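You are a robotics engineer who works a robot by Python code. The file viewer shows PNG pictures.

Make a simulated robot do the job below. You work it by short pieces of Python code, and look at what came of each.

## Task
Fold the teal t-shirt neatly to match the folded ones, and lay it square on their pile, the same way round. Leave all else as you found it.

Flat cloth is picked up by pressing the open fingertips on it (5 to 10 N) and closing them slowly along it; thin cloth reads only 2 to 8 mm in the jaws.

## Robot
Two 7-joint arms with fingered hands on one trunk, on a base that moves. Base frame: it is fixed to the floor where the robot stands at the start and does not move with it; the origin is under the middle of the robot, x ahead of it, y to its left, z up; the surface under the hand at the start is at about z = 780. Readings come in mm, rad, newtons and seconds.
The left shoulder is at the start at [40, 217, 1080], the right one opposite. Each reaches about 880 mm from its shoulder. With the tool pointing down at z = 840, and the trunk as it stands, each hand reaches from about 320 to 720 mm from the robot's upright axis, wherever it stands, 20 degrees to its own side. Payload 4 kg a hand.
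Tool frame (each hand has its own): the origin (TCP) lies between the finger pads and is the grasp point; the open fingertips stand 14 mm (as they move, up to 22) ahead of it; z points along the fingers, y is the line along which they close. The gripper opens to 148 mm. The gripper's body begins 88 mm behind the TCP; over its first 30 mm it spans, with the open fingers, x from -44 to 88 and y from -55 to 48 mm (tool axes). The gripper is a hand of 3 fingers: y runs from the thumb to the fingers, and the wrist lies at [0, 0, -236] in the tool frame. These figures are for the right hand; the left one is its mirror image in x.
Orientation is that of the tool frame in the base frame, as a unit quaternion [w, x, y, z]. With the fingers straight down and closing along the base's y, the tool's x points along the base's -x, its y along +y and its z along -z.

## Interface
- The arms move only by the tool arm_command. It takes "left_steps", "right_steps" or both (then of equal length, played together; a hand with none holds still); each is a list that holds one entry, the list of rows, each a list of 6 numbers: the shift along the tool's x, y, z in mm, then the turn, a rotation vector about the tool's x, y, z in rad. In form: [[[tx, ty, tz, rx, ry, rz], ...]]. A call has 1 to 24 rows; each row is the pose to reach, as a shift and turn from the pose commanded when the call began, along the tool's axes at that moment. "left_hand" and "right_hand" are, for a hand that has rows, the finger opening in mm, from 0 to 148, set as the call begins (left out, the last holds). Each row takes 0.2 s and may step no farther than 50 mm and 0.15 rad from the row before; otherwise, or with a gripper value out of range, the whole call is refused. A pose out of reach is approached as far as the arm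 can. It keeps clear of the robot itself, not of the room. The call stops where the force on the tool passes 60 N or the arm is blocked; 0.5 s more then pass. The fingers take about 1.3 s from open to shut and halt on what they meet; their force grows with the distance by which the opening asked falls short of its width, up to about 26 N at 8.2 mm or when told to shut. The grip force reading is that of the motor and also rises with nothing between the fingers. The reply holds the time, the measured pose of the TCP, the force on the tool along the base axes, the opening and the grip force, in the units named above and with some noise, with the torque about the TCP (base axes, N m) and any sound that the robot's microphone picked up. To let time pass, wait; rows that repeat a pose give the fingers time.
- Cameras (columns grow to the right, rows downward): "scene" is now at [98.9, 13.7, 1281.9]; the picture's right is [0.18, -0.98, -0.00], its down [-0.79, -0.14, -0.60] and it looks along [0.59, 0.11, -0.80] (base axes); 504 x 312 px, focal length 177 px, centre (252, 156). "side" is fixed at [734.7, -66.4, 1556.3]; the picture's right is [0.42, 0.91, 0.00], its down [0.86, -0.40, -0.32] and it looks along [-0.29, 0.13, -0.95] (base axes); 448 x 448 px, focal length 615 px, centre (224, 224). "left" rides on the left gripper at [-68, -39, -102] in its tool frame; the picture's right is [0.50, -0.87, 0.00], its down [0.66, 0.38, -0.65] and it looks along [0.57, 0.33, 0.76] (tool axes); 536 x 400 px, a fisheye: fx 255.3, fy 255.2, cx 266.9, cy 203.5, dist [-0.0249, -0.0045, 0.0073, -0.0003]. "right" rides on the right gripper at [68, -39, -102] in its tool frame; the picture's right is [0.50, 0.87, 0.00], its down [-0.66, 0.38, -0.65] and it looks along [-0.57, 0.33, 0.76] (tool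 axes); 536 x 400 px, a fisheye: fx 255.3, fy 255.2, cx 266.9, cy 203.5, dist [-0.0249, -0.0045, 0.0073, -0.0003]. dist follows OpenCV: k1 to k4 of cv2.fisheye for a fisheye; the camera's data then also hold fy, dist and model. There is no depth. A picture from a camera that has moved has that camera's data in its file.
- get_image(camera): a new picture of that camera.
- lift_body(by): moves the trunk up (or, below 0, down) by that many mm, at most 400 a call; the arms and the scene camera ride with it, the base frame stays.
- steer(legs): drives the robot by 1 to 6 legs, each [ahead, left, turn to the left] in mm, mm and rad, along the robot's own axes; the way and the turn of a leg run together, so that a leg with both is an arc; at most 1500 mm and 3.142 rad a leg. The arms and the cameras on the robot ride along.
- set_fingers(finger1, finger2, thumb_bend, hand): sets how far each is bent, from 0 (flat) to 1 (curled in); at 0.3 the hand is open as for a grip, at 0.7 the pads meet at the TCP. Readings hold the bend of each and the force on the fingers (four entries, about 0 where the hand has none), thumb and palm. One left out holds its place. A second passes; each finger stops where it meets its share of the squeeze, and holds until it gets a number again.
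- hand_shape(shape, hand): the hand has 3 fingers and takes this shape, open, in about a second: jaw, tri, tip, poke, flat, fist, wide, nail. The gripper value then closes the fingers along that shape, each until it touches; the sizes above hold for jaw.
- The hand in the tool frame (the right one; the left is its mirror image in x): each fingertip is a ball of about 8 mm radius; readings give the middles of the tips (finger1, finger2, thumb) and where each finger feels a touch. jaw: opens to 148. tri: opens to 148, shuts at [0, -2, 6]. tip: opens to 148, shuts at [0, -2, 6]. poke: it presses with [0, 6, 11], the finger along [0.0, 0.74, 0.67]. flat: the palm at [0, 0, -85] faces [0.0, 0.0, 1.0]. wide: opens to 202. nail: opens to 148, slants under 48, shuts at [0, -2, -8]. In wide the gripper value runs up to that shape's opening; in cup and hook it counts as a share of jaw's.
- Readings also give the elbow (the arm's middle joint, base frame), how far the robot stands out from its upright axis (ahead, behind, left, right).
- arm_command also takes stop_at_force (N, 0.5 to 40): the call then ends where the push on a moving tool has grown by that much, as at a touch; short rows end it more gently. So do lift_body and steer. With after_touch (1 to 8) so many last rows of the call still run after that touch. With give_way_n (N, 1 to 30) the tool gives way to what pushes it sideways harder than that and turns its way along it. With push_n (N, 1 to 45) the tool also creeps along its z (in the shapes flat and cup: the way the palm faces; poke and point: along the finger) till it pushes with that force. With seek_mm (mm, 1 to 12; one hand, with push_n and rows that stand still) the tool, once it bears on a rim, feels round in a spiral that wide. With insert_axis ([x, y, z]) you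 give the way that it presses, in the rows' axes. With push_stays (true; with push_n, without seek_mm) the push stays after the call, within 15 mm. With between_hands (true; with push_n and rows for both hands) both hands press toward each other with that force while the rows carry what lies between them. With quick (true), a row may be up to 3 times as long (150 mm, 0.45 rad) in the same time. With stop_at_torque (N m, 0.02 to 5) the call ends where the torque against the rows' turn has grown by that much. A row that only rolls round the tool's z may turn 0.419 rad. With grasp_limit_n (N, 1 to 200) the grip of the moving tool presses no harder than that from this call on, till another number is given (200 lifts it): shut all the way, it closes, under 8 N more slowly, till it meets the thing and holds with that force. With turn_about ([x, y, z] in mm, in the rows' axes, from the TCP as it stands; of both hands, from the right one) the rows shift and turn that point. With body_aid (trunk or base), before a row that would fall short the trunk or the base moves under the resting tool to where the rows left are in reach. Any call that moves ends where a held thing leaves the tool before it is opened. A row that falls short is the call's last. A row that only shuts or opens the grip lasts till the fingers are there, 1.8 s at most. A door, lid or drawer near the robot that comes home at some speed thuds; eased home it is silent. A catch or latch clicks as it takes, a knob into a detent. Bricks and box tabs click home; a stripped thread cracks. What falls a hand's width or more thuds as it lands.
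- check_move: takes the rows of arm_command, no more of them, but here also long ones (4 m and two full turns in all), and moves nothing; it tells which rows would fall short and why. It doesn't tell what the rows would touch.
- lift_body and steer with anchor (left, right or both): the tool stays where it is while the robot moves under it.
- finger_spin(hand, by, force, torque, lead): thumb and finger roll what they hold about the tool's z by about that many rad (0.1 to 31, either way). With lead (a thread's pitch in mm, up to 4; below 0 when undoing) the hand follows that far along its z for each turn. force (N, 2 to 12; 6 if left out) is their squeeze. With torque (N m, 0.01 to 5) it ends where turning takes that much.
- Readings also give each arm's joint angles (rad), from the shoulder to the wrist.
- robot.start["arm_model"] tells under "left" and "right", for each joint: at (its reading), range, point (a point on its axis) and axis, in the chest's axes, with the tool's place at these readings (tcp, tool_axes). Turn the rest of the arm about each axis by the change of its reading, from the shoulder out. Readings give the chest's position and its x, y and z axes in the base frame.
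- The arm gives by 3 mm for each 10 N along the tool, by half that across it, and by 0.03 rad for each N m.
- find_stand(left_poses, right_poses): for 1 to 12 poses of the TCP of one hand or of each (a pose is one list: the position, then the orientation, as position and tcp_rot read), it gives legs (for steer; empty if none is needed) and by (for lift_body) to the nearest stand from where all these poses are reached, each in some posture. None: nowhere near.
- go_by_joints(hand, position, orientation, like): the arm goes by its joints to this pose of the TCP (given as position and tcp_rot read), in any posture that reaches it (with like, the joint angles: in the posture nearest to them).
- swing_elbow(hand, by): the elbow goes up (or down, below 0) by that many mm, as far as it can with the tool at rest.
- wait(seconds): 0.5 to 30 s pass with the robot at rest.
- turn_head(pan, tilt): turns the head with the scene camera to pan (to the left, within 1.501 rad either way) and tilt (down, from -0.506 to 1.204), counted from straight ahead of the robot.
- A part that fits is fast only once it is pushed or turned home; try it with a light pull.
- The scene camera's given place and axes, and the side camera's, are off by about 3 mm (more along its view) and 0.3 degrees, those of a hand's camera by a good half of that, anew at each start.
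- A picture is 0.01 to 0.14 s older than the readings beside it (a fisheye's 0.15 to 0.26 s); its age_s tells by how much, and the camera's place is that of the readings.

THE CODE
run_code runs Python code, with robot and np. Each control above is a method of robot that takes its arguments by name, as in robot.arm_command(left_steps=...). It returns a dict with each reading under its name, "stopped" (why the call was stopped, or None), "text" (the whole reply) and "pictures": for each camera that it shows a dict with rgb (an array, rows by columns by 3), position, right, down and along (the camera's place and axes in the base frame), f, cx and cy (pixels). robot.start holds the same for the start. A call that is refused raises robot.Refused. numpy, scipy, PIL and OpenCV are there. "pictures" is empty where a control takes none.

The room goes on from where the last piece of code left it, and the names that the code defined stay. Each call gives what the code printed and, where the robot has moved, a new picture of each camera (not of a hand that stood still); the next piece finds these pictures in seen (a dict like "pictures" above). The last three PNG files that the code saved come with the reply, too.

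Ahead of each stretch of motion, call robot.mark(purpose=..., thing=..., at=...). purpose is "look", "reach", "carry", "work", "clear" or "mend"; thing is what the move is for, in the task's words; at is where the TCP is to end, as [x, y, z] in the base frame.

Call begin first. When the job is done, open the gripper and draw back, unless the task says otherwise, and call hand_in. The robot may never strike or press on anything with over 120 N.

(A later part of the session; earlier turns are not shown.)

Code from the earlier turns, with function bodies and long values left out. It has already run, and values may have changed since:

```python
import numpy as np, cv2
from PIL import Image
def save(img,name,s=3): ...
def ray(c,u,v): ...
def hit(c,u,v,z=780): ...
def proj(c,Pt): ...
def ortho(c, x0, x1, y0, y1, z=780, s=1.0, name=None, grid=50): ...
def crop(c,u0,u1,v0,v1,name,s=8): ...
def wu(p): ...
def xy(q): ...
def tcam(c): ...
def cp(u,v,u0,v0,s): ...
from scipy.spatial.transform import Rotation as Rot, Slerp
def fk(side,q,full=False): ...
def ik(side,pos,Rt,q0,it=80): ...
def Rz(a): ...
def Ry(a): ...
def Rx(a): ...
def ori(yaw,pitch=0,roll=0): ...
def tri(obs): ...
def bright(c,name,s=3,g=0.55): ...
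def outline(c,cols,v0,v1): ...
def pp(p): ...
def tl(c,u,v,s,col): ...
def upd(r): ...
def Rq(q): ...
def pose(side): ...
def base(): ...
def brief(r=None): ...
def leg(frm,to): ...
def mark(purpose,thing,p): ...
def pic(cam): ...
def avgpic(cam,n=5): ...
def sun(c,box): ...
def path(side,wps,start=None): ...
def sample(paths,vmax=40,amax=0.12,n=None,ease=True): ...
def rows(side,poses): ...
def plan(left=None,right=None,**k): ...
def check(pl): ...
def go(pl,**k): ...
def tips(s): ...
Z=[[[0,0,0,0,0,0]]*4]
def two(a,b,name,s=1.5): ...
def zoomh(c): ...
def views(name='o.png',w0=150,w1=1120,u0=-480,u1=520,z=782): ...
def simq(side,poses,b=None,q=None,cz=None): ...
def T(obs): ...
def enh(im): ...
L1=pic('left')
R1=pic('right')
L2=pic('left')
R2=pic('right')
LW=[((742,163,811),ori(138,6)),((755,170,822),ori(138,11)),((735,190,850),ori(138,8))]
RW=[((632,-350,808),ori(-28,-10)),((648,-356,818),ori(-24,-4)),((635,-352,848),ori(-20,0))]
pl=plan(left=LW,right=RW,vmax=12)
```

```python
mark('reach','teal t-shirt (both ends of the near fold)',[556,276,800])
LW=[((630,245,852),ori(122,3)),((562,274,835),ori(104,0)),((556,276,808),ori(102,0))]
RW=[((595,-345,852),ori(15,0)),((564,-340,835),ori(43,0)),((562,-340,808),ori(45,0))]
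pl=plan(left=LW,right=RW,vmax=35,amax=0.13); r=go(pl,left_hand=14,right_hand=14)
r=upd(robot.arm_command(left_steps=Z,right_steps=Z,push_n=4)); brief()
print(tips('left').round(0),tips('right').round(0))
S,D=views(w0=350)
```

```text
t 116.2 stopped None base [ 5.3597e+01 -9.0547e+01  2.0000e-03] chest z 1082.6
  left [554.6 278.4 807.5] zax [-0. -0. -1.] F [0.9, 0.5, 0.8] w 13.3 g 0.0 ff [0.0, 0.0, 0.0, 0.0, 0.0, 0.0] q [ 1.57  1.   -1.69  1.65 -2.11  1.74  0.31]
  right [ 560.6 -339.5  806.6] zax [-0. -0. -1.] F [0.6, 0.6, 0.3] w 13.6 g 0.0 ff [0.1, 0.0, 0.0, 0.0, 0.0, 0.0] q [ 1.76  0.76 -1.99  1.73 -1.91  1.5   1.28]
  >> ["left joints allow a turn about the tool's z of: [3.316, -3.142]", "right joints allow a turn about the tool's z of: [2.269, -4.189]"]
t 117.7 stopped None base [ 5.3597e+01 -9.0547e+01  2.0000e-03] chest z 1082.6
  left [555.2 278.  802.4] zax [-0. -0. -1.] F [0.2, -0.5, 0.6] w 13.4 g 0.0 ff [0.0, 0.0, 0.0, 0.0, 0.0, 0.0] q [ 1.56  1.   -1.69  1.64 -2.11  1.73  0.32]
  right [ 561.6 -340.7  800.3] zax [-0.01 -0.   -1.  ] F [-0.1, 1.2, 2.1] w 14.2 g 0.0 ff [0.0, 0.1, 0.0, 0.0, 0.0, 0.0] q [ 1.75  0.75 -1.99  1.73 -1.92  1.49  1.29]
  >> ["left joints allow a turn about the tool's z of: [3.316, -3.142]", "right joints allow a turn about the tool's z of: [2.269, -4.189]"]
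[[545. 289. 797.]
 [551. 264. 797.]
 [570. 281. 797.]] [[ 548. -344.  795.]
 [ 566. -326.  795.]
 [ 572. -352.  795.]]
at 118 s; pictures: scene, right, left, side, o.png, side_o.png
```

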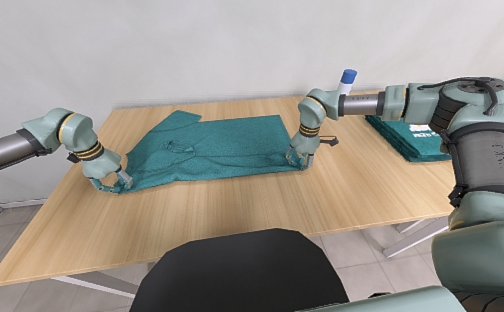

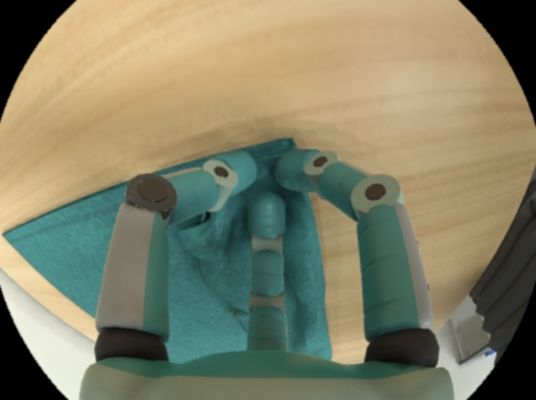

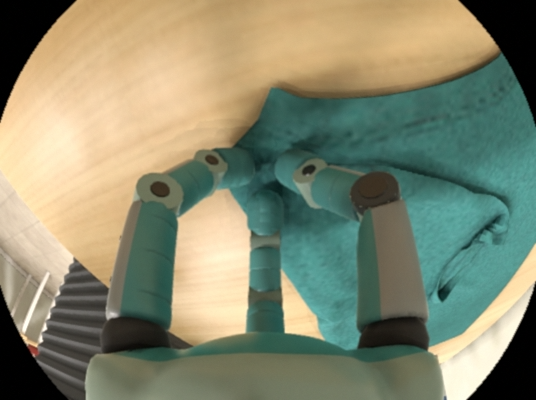

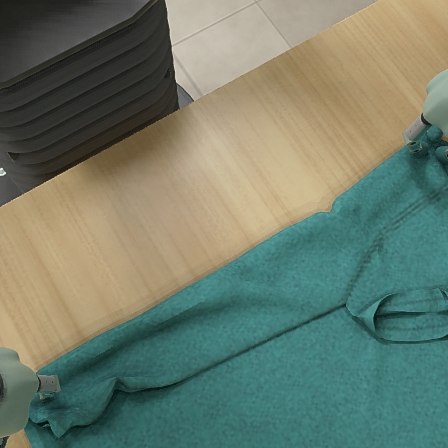

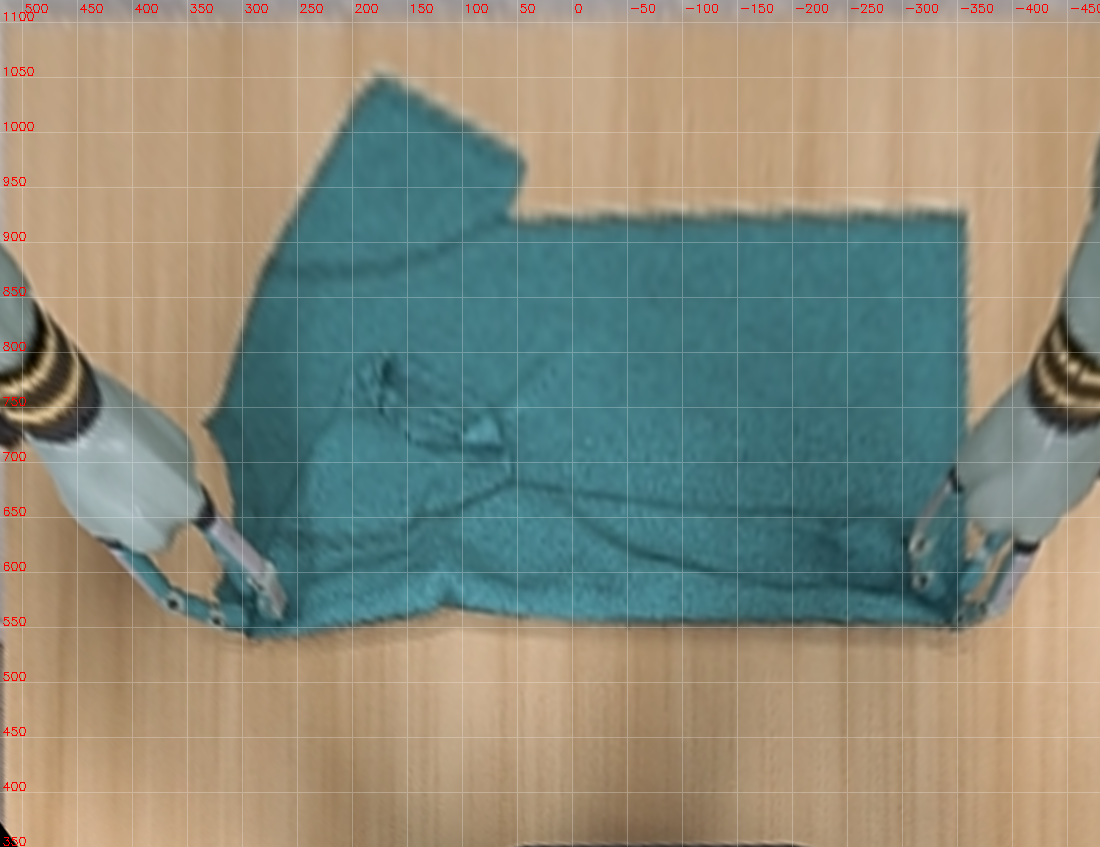

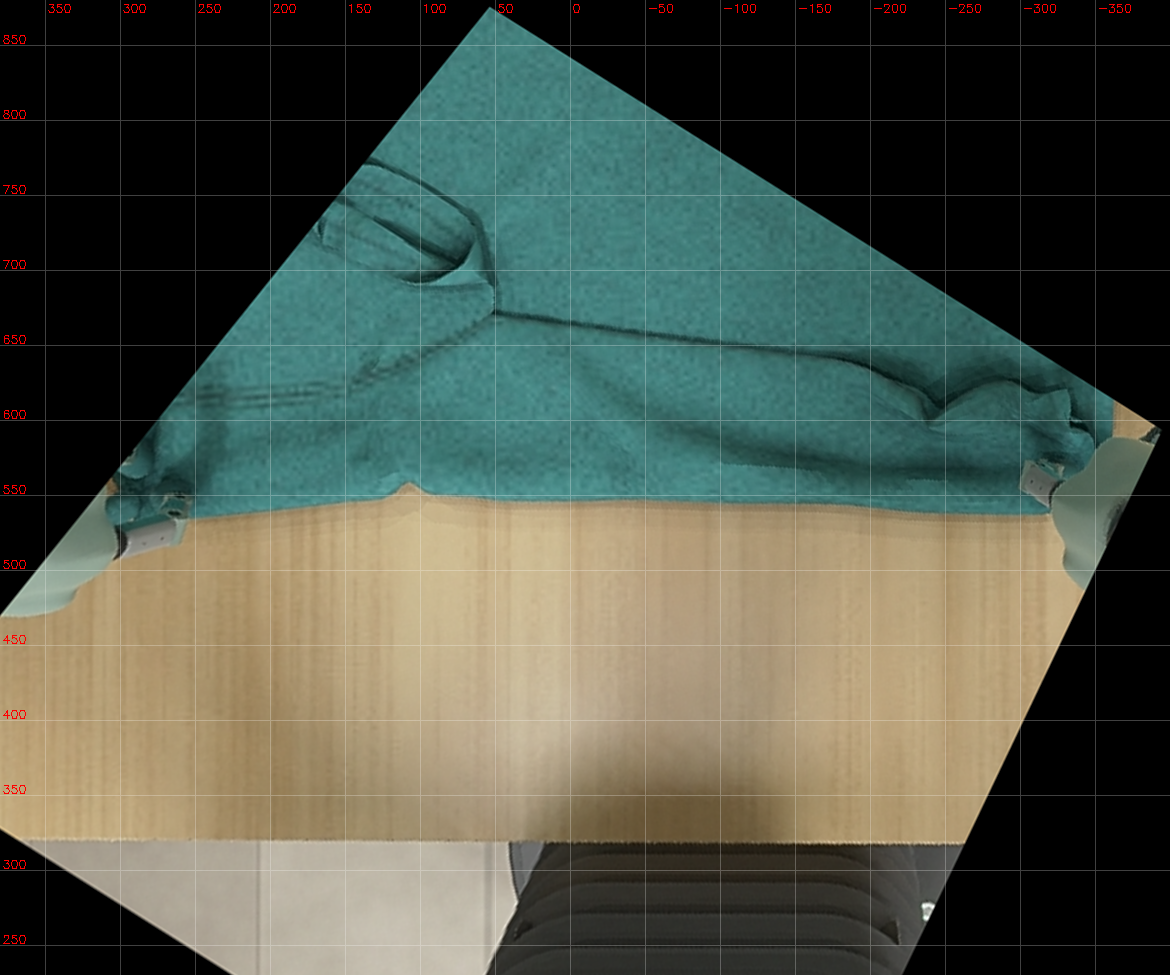

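```python
mark('work','teal t-shirt (slide it within reach)',[355,296,798])
pL,RL=pose('left');pR,RR=pose('right')
pl=plan(left=[(pL+[-28,18,0],RL)],right=[(pR+[-38,0,0],RR)],n=6)
for s in pl: pl[s]=[pose(s)]*3+pl[s]
r=go(pl,push_n=5)
S,D=views(w0=350)
```

```text
t 120.3 stopped None base [ 5.3696e+01 -9.0560e+01  2.0000e-03] chest z 1082.3
  left [530.3 293.9 799. ] zax [ 0.   -0.01 -1.  ] F [1.8, 0.4, 5.5] w 13.0 g 0.1 ff [0.0, 0.1, 0.0, 0.0, 0.1, 0.0] q [ 1.55  1.09 -1.69  1.73 -2.13  1.71  0.32]
  right [ 523.8 -339.7  798.1] zax [ 0. -0. -1.] F [0.6, 0.7, 5.9] w 14.1 g 0.0 ff [0.1, 0.0, 0.0, 0.0, 0.1, 0.0] q [ 1.76  0.82 -2.    1.89 -1.98  1.49  1.4 ]
  >> ["left joints allow a turn about the tool's z of: [3.316, -3.142]", "right joints allow a turn about the tool's z of: [2.269, -4.363]"]
at 120 s; pictures: scene, right, left, side, o.png, side_o.png
```

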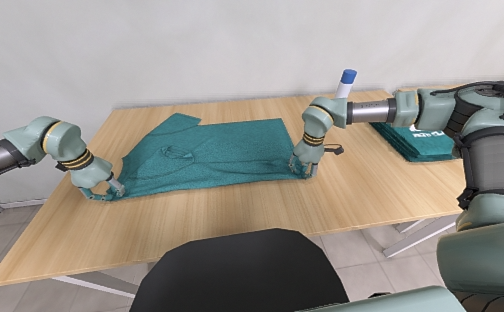

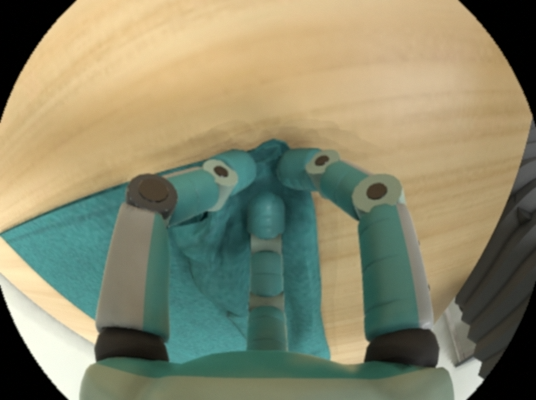

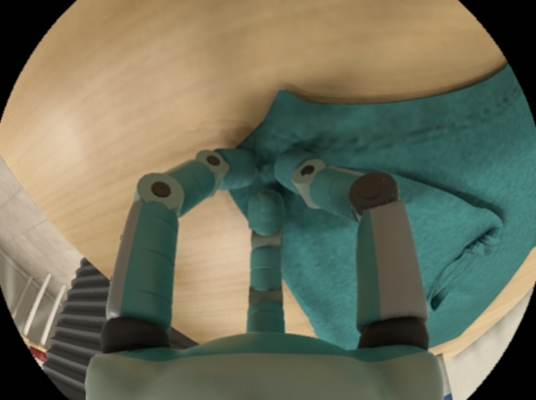

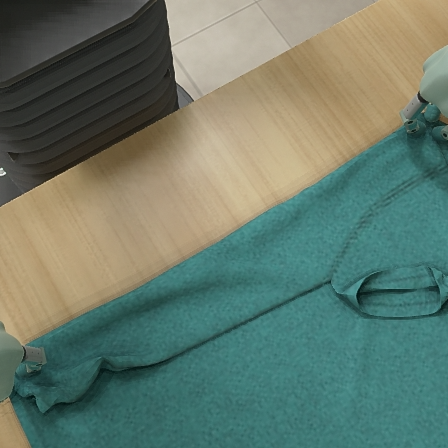

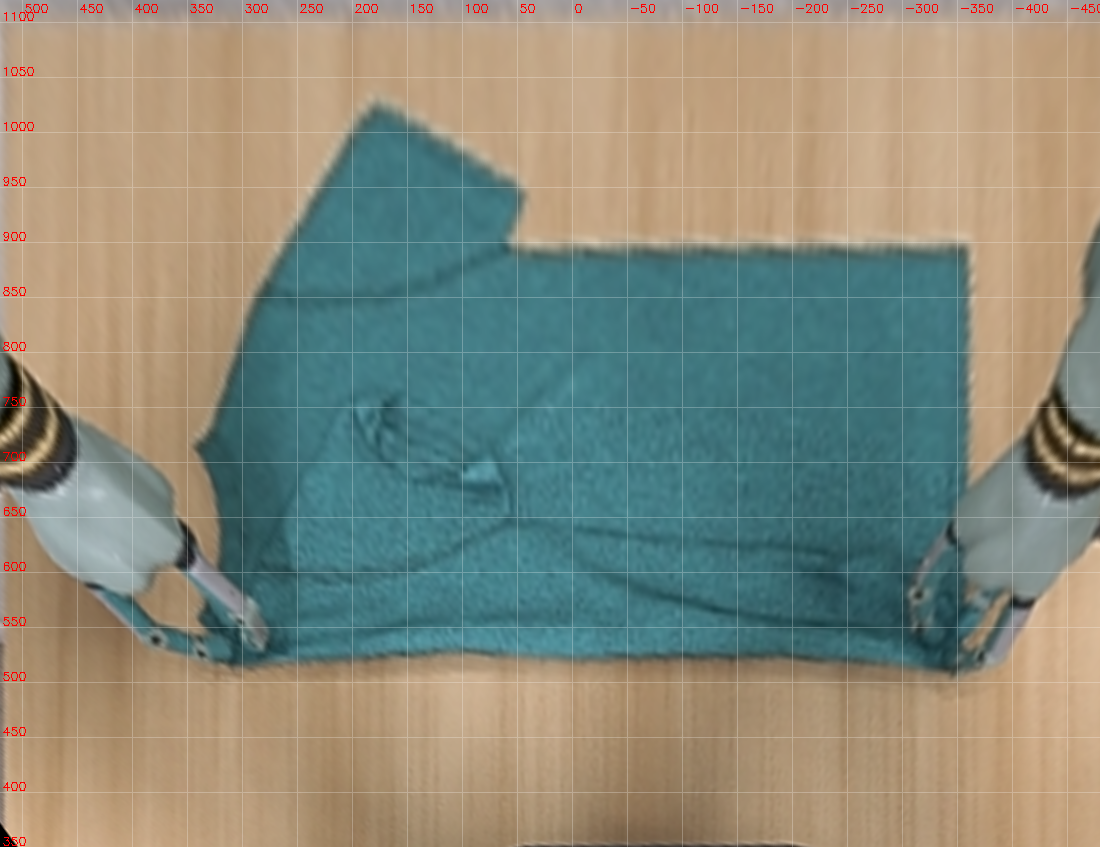

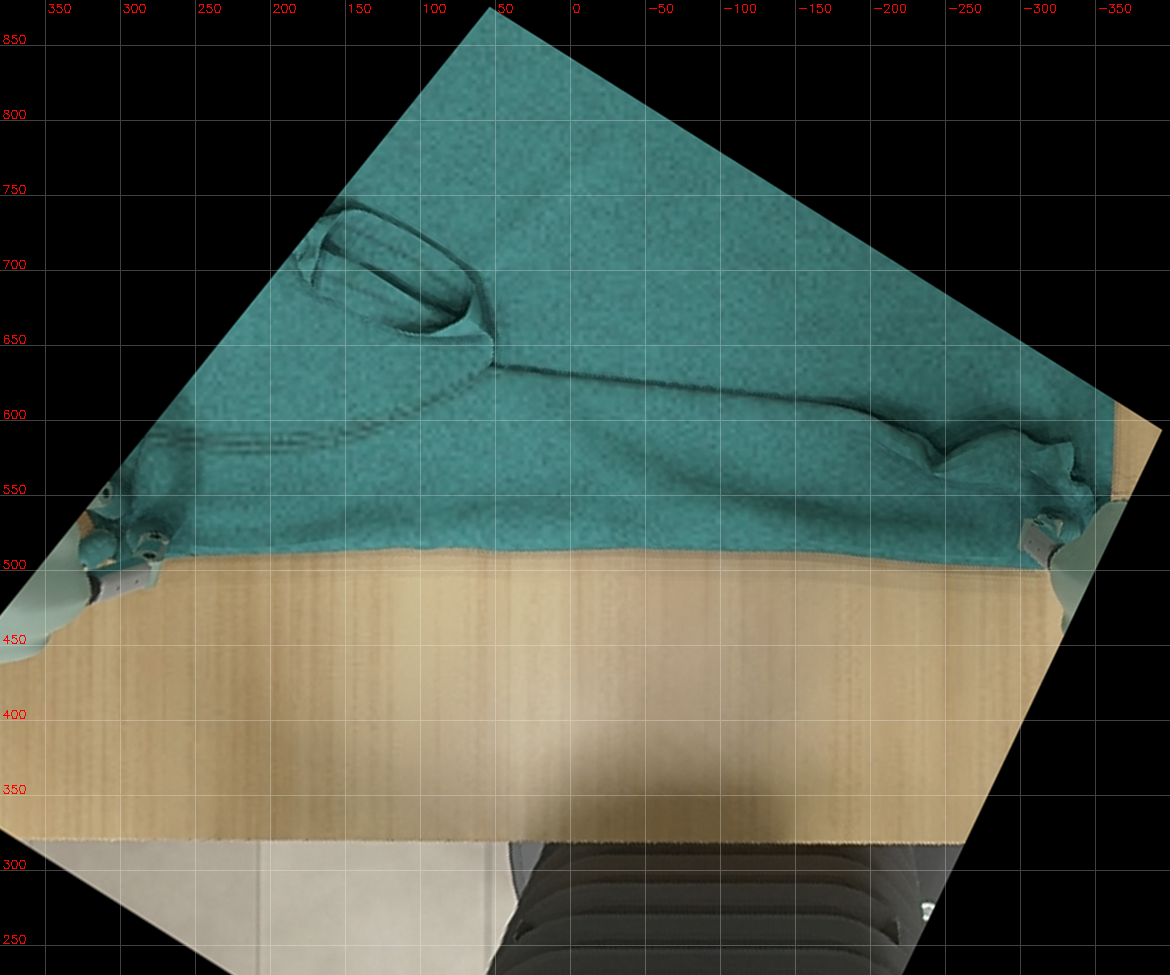

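```python
pL,RL=pose('left');pR,RR=pose('right')
pl=plan(left=[(np.array([351,297,pL[2]]),RL)],right=[(np.array([346,-341,pR[2]]),RR)],vmax=18)
check(pl)
for s in pl:
    for q,e,a in simq(s,pl[s])[::4]: print(s,q.round(2),round(e,1),round(a,3))
```

```text
12 rows: right hand would fall short: row 12 (row 12: joint 4 at its end (1 is at the shoulder); short by 9.0 mm and 0.0 rad; the last pose is in reach with the trunk moved by 50.0 mm; with body_aid the robot looks for a place from which the rows are in reach)
left fingertips at the last pose, as now bent (base frame): [[296.0, 350.0, 790.0], [305.0, 325.0, 790.0], [321.0, 345.0, 790.0]]
right fingertips at the last pose, as now bent (base frame): [[373.0, -301.0, 791.0], [388.0, -280.0, 791.0], [398.0, -304.0, 791.0]]
left [ 1.54  1.08 -1.69  1.72 -2.12  1.71  0.32] 0.0 0.0
left [ 1.53  1.24 -1.7   1.98 -2.16  1.71  0.42] 0.3 0.0
left [ 1.52  1.4  -1.71  2.22 -2.2   1.72  0.51] 0.0 0.0
right [ 1.75  0.81 -2.    1.89 -1.97  1.49  1.4 ] 0.0 0.0
right [ 1.77  0.91 -2.02  2.15 -2.06  1.5   1.57] 0.0 0.0
right [ 1.77  0.99 -2.04  2.4  -2.17  1.54  1.74] 0.0 0.0
at 120 s; pictures: scene, side
```

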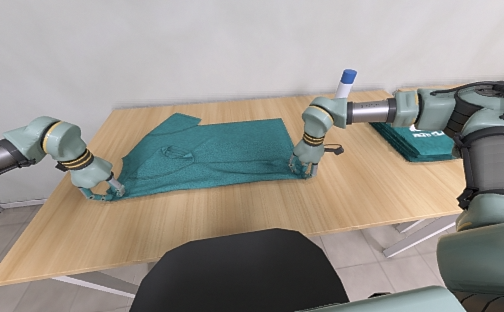

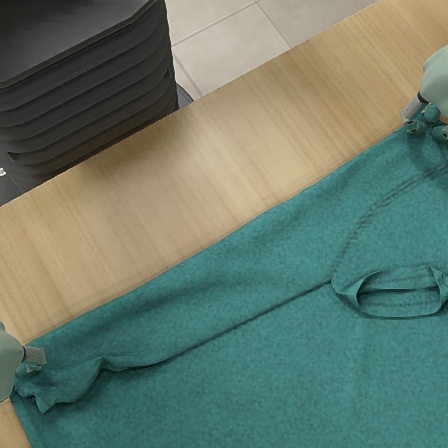

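```python
pl=plan(left=[(np.array([440,296,pL[2]]),RL),(np.array([350,298,pL[2]]),RL)],right=[(np.array([436,-341,pR[2]]),RR),(np.array([348,-342,pR[2]]),ori(45,-3.5))],vmax=18)
check(pl)
r=go(pl,push_n=5.5)
S,D=views(w0=250,w1=950)
```

```text
13 rows: every row is in reach
left fingertips at the last pose, as now bent (base frame): [[295.0, 351.0, 790.0], [304.0, 326.0, 790.0], [320.0, 346.0, 790.0]]
right fingertips at the last pose, as now bent (base frame): [[374.0, -301.0, 792.0], [390.0, -281.0, 791.0], [400.0, -304.0, 790.0]]
t 123.6 stopped None base [ 5.3597e+01 -9.0547e+01  2.0000e-03] chest z 1082.6
  left [348.7 297.9 798.6] zax [ 0. -0. -1.] F [2.7, -0.4, 4.6] w 15.7 g 0.1 ff [0.0, 0.1, 0.0, 0.0, 0.1, 0.1] q [ 1.48  1.5  -1.67  2.36 -2.24  1.72  0.54]
  right [ 348.7 -342.6  798.9] zax [-0.06  0.   -1.  ] F [0.7, 1.3, 3.4] w 14.9 g 0.1 ff [0.1, 0.1, 0.1, 0.0, 0.1, 0.0] q [ 1.74  1.04 -2.    2.5  -2.16  1.6   1.76]
  >> ["left joints allow a turn about the tool's z of: [3.491, -2.443]", "right joints allow a turn about the tool's z of: [1.396, -4.887]"]
at 124 s; pictures: scene, right, left, side, o.png, side_o.png
```

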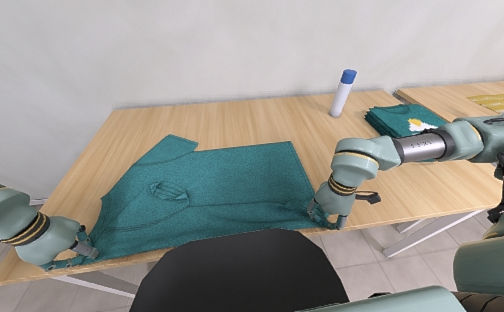

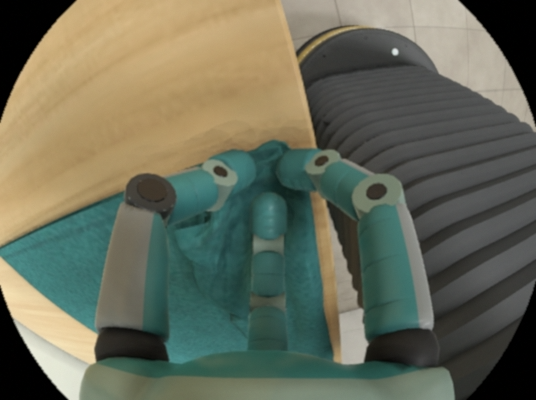

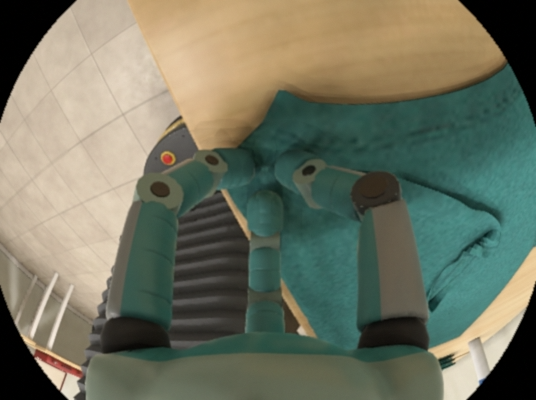

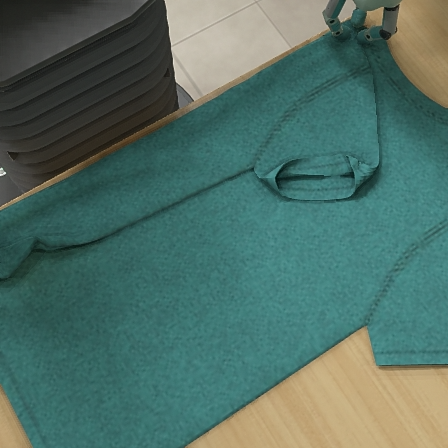

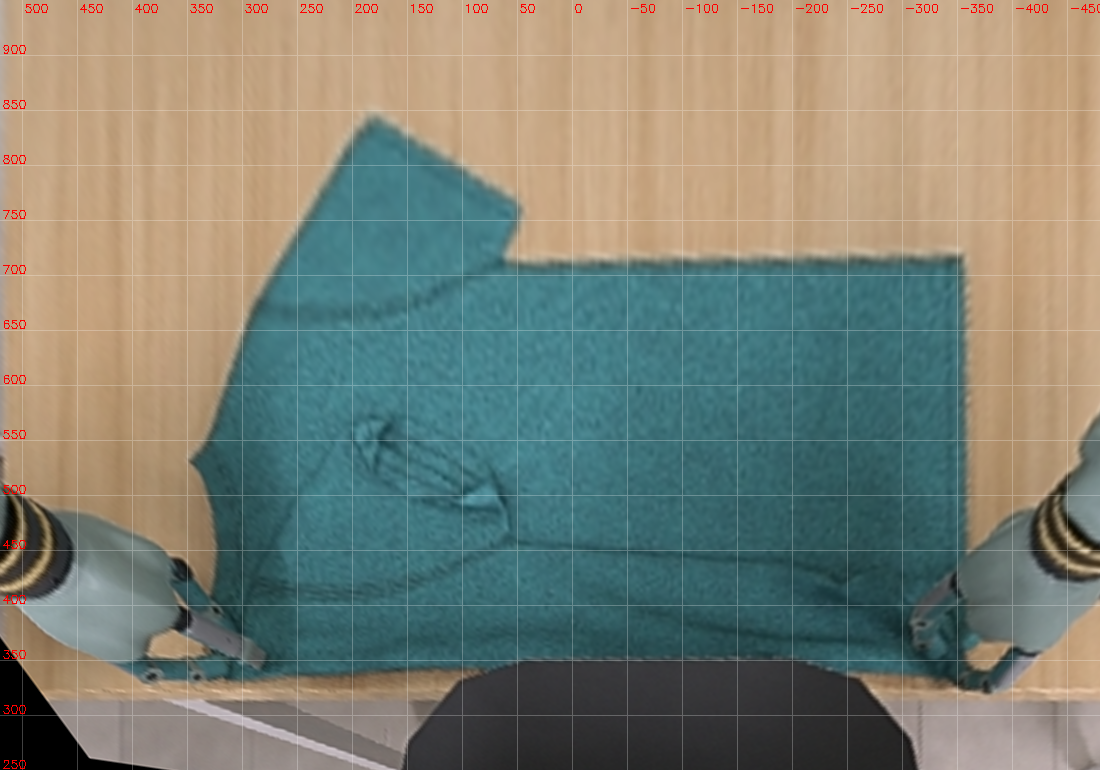

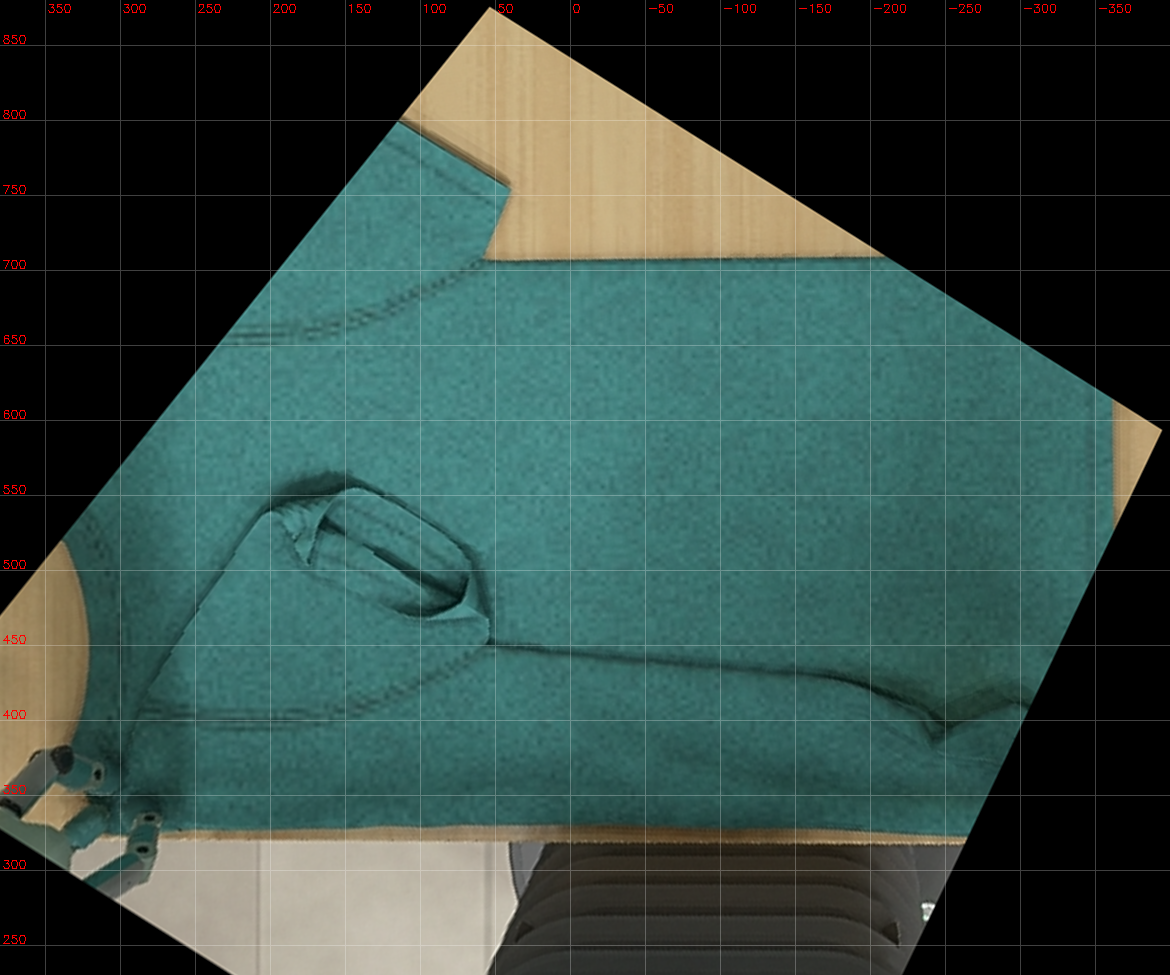

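```python
def ori2(thumb,tilt=0,tdir=0):
    """thumb: direction of the thumb from the TCP (deg from +w to +u); fingers lean by tilt toward direction tdir"""
    d=np.radians(tdir); ax=np.array([np.sin(d),-np.cos(d),0])
    return Rot.from_rotvec(ax*np.radians(tilt)).as_matrix()@ori(thumb-270)
b1=np.array([54,-90,np.radians(-13)])
def carry_frame(p,R,bfrom,bto):
    Rb=Rz(bto[2]-bfrom[2]); return Rb@(np.array(p,float)-[bfrom[0],bfrom[1],0])+[bto[0],bto[1],0],Rb@R
GL=np.array([805,156.]);GR=np.array([674,-328.])
OL=ori2(60,11,-30);OR=ori2(335,0)
print(OL[:,2])
def inst(p,R): return carry_frame(p,R,b1,base())
LW=[((355,298,835),ori(104)),((560,310,880),ori2(42,5,-20)),inst((*GL+[-12,0],850),OL),inst((*GL,796),OL)]
RW=[((355,-340,835),ori(47,-3)),((520,-270,875),ori(62)),inst((*GR+[-10,0],850),OR),inst((*GR,796),OR)]
pl=plan(left=LW,right=RW,vmax=45); check(pl)
for s in pl:
    for q,e,a in simq(s,pl[s])[-2:]: print(s,q.round(2),round(e,1),round(a,3))
```

```text
[ 0.16524544 -0.0954045  -0.98162718]
14 rows: every row is in reach
left fingertips at the last pose, as now bent (base frame): [[667.0, 406.0, 784.0], [693.0, 402.0, 789.0], [684.0, 427.0, 787.0]]
right fingertips at the last pose, as now bent (base frame): [[718.0, -100.0, 788.0], [719.0, -74.0, 788.0], [741.0, -89.0, 788.0]]
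left [ 1.46  0.59 -1.41  0.61 -2.14  1.64  0.79] 0.2 0.0
left [ 1.43  0.57 -1.4   0.56 -2.13  1.6   0.77] 0.1 0.0
right [ 1.61  0.03 -1.97  0.57 -1.72  1.67  0.2 ] 0.2 0.001
right [ 1.57  0.01 -1.97  0.53 -1.72  1.65  0.19] 0.1 0.0
at 124 s; pictures: scene, side
```

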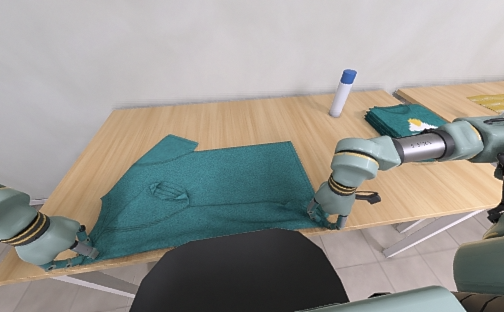

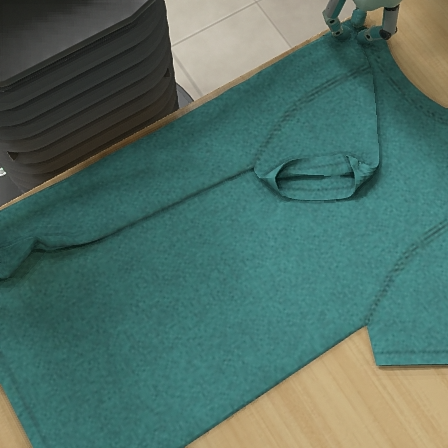

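```python
mark('reach','teal t-shirt (far sleeve and hem corner)',[*GL,800])
OL=ori2(60,13,-30);OR=ori2(335,4,65)
pl=plan(left=[((351,298,825),ori(102)),((385,298,850),ori(110))],right=[((351,-342,825),ori(45,-3)),((395,-325,850),ori(52))],vmax=25); go(pl)
upd(robot.steer(legs=[[0,0,float(np.radians(-13)-base()[2])]])); brief()
LW=[((740,170,852),ori2(55,10,-30)),((*GL+[-3,0],828),OL)]
RW=[((610,-340,852),ori2(331,3,65)),((*GR+[-3,0],828),OR)]
pl=plan(left=LW,right=RW,vmax=45); r=go(pl)
for h in ('left','right'):
    r=upd(robot.set_fingers(finger1=0.685,finger2=0.685,thumb_bend=0.49,hand=h))
print(r['left_fingertips'],r['right_fingertips']); print(tips('left').round(0),tips('right').round(0))
def handview(s,cw,cu,half=90,sc=4,z=783,pred=None):
    c=pic(s); im=ortho(tcam(c),cw-half,cw+half,cu-half,cu+half,z=z,s=sc)
    for t in (tips(s) if pred is None else pred): cv2.circle(im,(int((cu+half-t[1])*sc),int((cw+half-t[0])*sc)),int(8*sc),(255,0,0),1)
    return im
Image.fromarray(np.hstack([handview('left',800,160),handview('right',680,-330)])).save('g.png')
```

```text
t 125.9 stopped None base [ 5.3696e+01 -9.0560e+01  2.0000e-03] chest z 1082.6
  left [382.6 299.1 848.9] zax [-0. -0. -1.] F [-0.1, 0.9, -0.9] w 14.2 g 0.1 ff [0.0, 0.1, 0.0, 0.0, 0.0, 0.0] q [ 1.57  1.43 -1.56  2.26 -2.18  1.92  0.56]
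  right [ 392.3 -324.6  849.4] zax [-0. -0. -1.] F [0.6, 0.1, -0.4] w 14.9 g 0.1 ff [0.0, 0.0, 0.0, 0.1, 0.0, 0.1] q [ 1.86  0.96 -1.92  2.41 -2.04  1.66  1.58]
  >> ["left joints allow a turn about the tool's z of: [3.491, -2.443]", "right joints allow a turn about the tool's z of: [2.094, -4.712]"]
t 127.3 stopped None base [ 49.403 -85.566  -0.225] chest z 1082.6
  left [461.8 215.  847.7] zax [-0.01 -0.   -1.  ] F [-0.6, 0.6, 0.1] w 14.2 g 0.1 ff [0.0, 0.0, 0.0, 0.1, 0.0, 0.0] q [ 1.57  1.43 -1.56  2.26 -2.18  1.92  0.57]
  right [ 331.5 -396.   849.5] zax [-0. -0. -1.] F [-0.2, -1.2, 0.2] w 14.9 g 0.1 ff [0.0, 0.0, 0.0, 0.0, 0.1, 0.1] q [ 1.86  0.96 -1.92  2.4  -2.04  1.66  1.58]
t 131.0 stopped None base [ 49.39  -85.665  -0.225] chest z 1081.7
  left [802.2 156.4 827.3] zax [ 0.2  -0.12 -0.97] F [0.0, 0.1, 0.4] w 14.2 g 0.1 ff [0.0, 0.1, 0.0, 0.0, 0.0, 0.0] q [ 1.46  0.69 -1.37  0.82 -2.17  1.65  0.89]
  right [ 672.5 -327.9  826.9] zax [ 0.03  0.06 -1.  ] F [-1.1, -0.1, -0.4] w 13.8 g 0.1 ff [0.0, 0.1, 0.0, 0.1, 0.1, 0.1] q [ 1.64  0.15 -1.87  0.78 -1.75  1.63  0.32]
  >> ["left joints allow a turn about the tool's z of: [3.84, -2.269]", "right joints allow a turn about the tool's z of: [2.793, -3.316]"]
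[[-9.8, 6.2, 5.9], [9.6, 5.9, 6.0], [-0.2, -46.1, 5.7]] [[9.8, 6.1, 5.5], [-10.5, 5.6, 6.5], [-0.2, -47.1, 5.8]]
[[791. 157. 820.]
 [807. 148. 824.]
 [825. 198. 822.]] [[ 663. -333.  822.]
 [ 672. -315.  823.]
 [ 715. -346.  822.]]
at 135 s; pictures: scene, right, left, side, g.png
```

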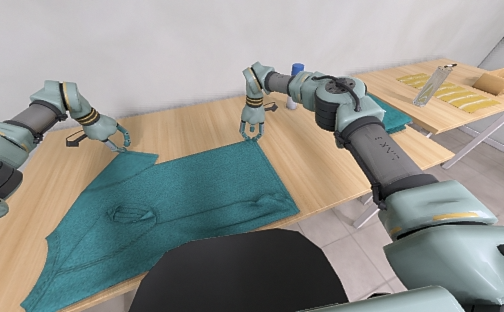

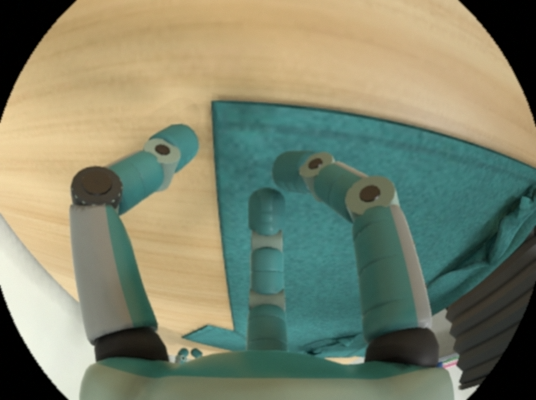

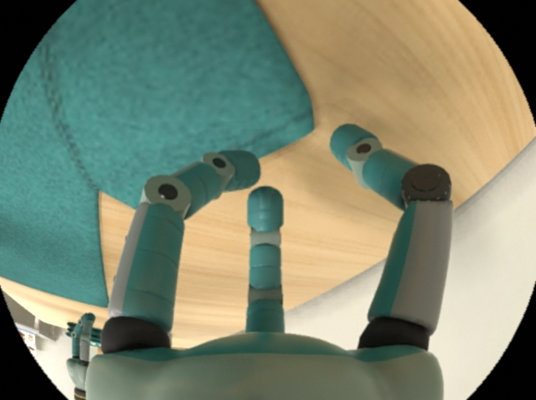

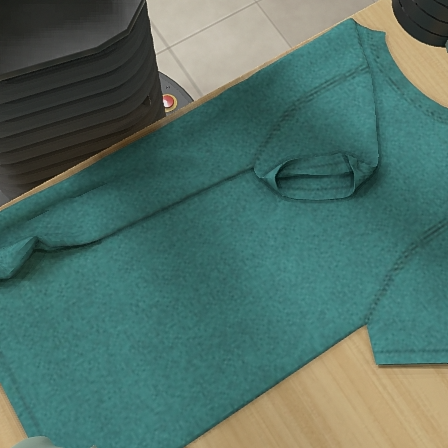

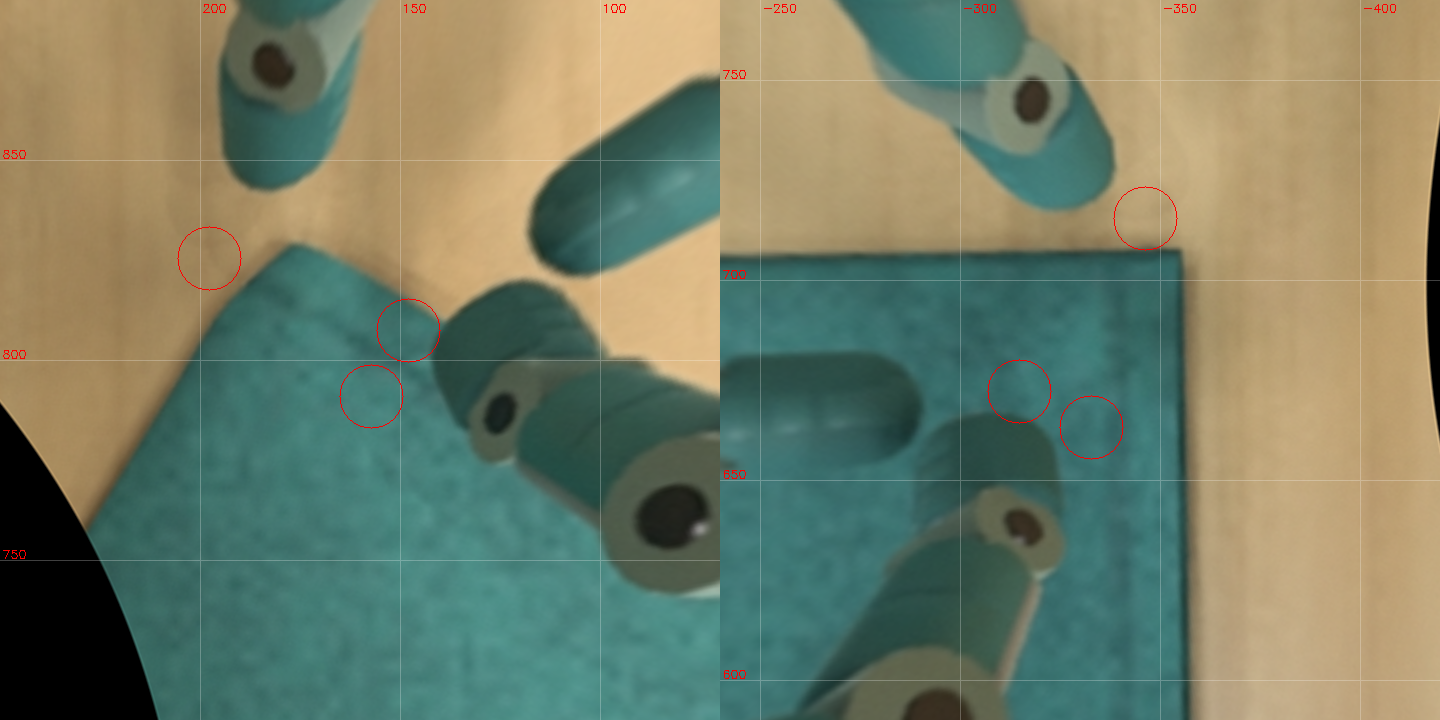

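```python
def lean(R,deg,tdir):
    d=np.radians(tdir); return Rot.from_rotvec(np.array([np.sin(d),-np.cos(d),0])*np.radians(deg)).as_matrix()@R
OL=lean(ori2(60,11,-30),2,240); OR=lean(ori2(335,3,65),1,155)
pl=plan(left=[((789,154,815),OL),((788,154,801),OL)],right=[((665,-326,815),OR),((664.5,-326,800),OR)],n=4,ease=False); check(pl); go(pl)
r=upd(robot.arm_command(left_steps=Z,right_steps=Z,push_n=7)); brief()
print(r['left_fingertips'],r['right_fingertips']); print(tips('left').round(1),tips('right').round(1))
ims=[[zoomh(pic('left'))],[zoomh(pic('right'))]]
for b in (0.58,):
    for i,h in enumerate(('left','right')):
        r=upd(robot.set_fingers(thumb_bend=b,hand=h)); ims[i].append(zoomh(pic(h)))
    brief(); print(r['left_fingertips'],r['right_fingertips'])
save(np.vstack([np.hstack(x) for x in ims]),'g.png',2.4)
```

```text
4 rows: every row is in reach
left fingertips at the last pose, as now bent (base frame): [[753.0, 249.0, 794.0], [771.0, 242.0, 798.0], [782.0, 294.0, 795.0]]
right fingertips at the last pose, as now bent (base frame): [[691.0, -247.0, 793.0], [697.0, -228.0, 794.0], [745.0, -253.0, 793.0]]
t 136.0 stopped None base [ 49.39  -85.665  -0.225] chest z 1081.7
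  left [789.1 152.1 801.5] zax [ 0.15 -0.12 -0.98] F [-0.4, -0.1, 0.6] w 37.8 g 0.0 ff [0.0, 0.0, 0.1, 0.1, 0.0, 0.0] q [ 1.42  0.69 -1.37  0.83 -2.16  1.65  0.91]
  right [ 664.4 -327.5  800.3] zax [ 0.01  0.05 -1.  ] F [0.0, 0.0, -0.2] w 38.9 g 0.1 ff [0.0, 0.1, 0.1, 0.0, 0.0, 0.0] q [ 1.61  0.16 -1.88  0.81 -1.76  1.6   0.35]
  >> ["left joints allow a turn about the tool's z of: [3.84, -2.269]", "right joints allow a turn about the tool's z of: [2.618, -3.316]"]
t 137.5 stopped None base [ 49.291 -85.653  -0.225] chest z 1082.9
  left [788.3 151.1 795.3] zax [ 0.15 -0.12 -0.98] F [-2.9, 0.2, 6.3] w 37.9 g 0.0 ff [0.0, 0.1, 0.0, 0.0, 0.0, 0.0] q [ 1.41  0.67 -1.37  0.8  -2.15  1.63  0.9 ]
  right [ 663.8 -326.5  796. ] zax [ 0.01  0.05 -1.  ] F [-0.2, -0.6, 7.0] w 38.5 g 0.0 ff [0.1, 0.1, 0.1, 0.0, 0.0, 0.0] q [ 1.6   0.15 -1.88  0.8  -1.76  1.59  0.35]
  >> ["left joints allow a turn about the tool's z of: [3.84, -2.269]", "right joints allow a turn about the tool's z of: [2.618, -3.316]"]
[[-8.0, 4.8, 5.3], [9.6, 5.9, 6.0], [0.3, -47.9, 4.4]] [[10.4, 4.1, 5.3], [-10.5, 5.6, 6.5], [-0.2, -47.1, 5.8]]
[[779.9 150.2 788.7]
 [794.5 140.7 791.4]
 [813.  192.  789.5]] [[ 655.8 -333.9  790.2]
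 [ 663.3 -314.3  790.1]
 [ 706.6 -346.   789.8]]
t 139.6 stopped None base [ 49.39  -85.665  -0.225] chest z 1082.9
  left [790.1 152.4 797.6] zax [ 0.16 -0.12 -0.98] F [-0.1, 1.1, 7.0] w 29.0 g 0.9 ff [0.0, 0.0, 0.0, 0.1, 2.8, 0.0] q [ 1.41  0.67 -1.37  0.8  -2.16  1.63  0.9 ]
  right [ 664.3 -326.4  796.2] zax [ 0.02  0.05 -1.  ] F [0.8, 0.0, 7.6] w 25.0 g 0.0 ff [0.0, 0.0, 0.1, 0.0, 0.0, 0.1] q [ 1.6   0.15 -1.88  0.8  -1.77  1.59  0.36]
[[-8.3, 4.6, 4.7], [9.6, 5.9, 6.0], [-0.3, -39.1, 5.7]] [[9.6, 6.0, 5.4], [-10.5, 5.6, 6.5], [0.0, -33.1, 6.1]]
at 140 s; pictures: scene, right, left, side, g.png
```

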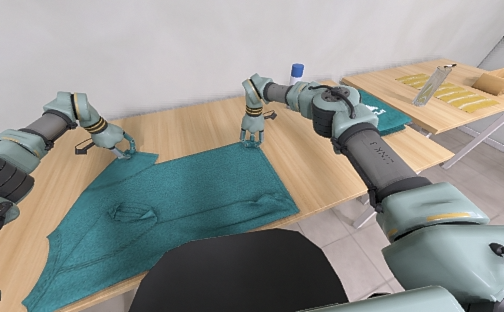

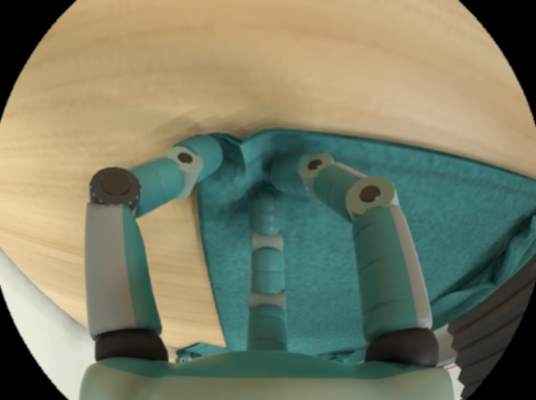

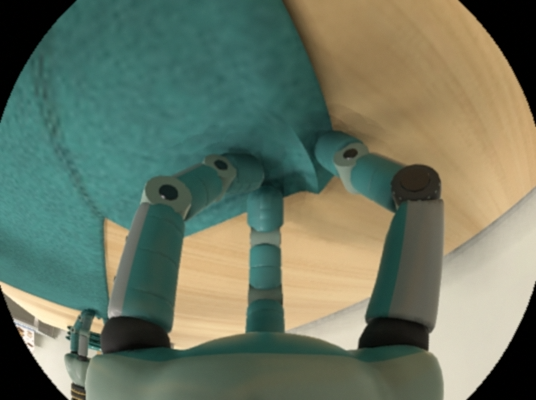

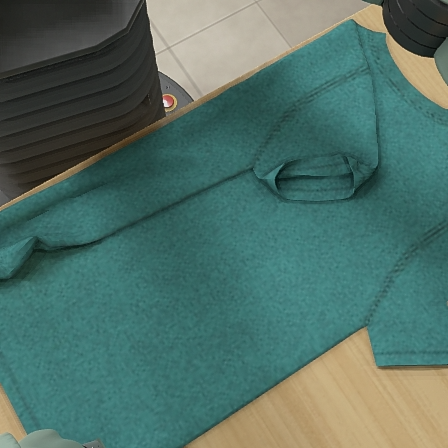

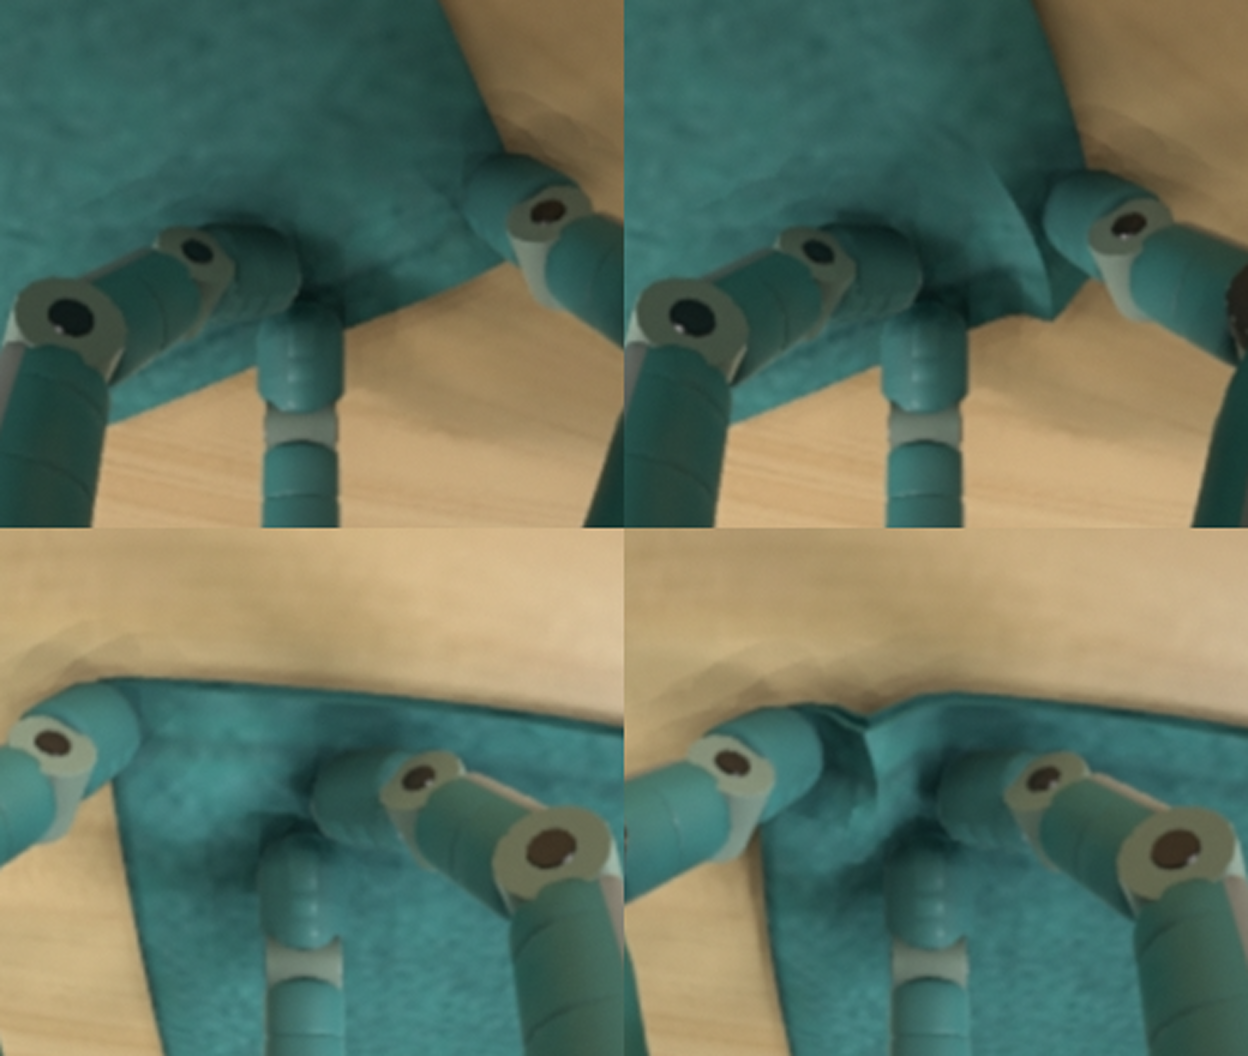

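```python
ims=[[],[]]
for i,h in enumerate(('left','right')):
    r=upd(robot.set_fingers(thumb_bend=0.67,hand=h)); ims[i].append(zoomh(pic(h)))
brief(); print(r['left_fingertips'],r['right_fingertips'],r['left_bend'],r['right_bend'])
save(np.hstack([x[0] for x in ims]),'g.png',2.8)
```

```text
t 141.7 stopped None base [ 49.39  -85.665  -0.225] chest z 1082.9
  left [790.5 151.7 799.8] zax [ 0.16 -0.11 -0.98] F [0.0, 2.5, 8.7] w 27.6 g 4.1 ff [0.0, 0.1, 0.1, 0.0, 8.9, 0.0] q [ 1.42  0.67 -1.38  0.8  -2.16  1.63  0.91]
  right [ 663.9 -326.7  795.4] zax [ 0.02  0.05 -1.  ] F [1.1, 0.8, 7.2] w 8.1 g 0.3 ff [0.1, 0.0, 0.0, 0.0, 0.1, 0.0] q [ 1.6   0.15 -1.88  0.8  -1.77  1.59  0.35]
[[-9.1, 6.1, 5.1], [9.6, 5.9, 6.0], [0.1, -35.7, 8.5]] [[9.6, 6.0, 5.4], [-10.5, 5.6, 6.5], [0.1, -14.5, 6.2]] [0.68, 0.68, 0.58] [0.68, 0.68, 0.66]
at 142 s; pictures: scene, right, side, g.png
```

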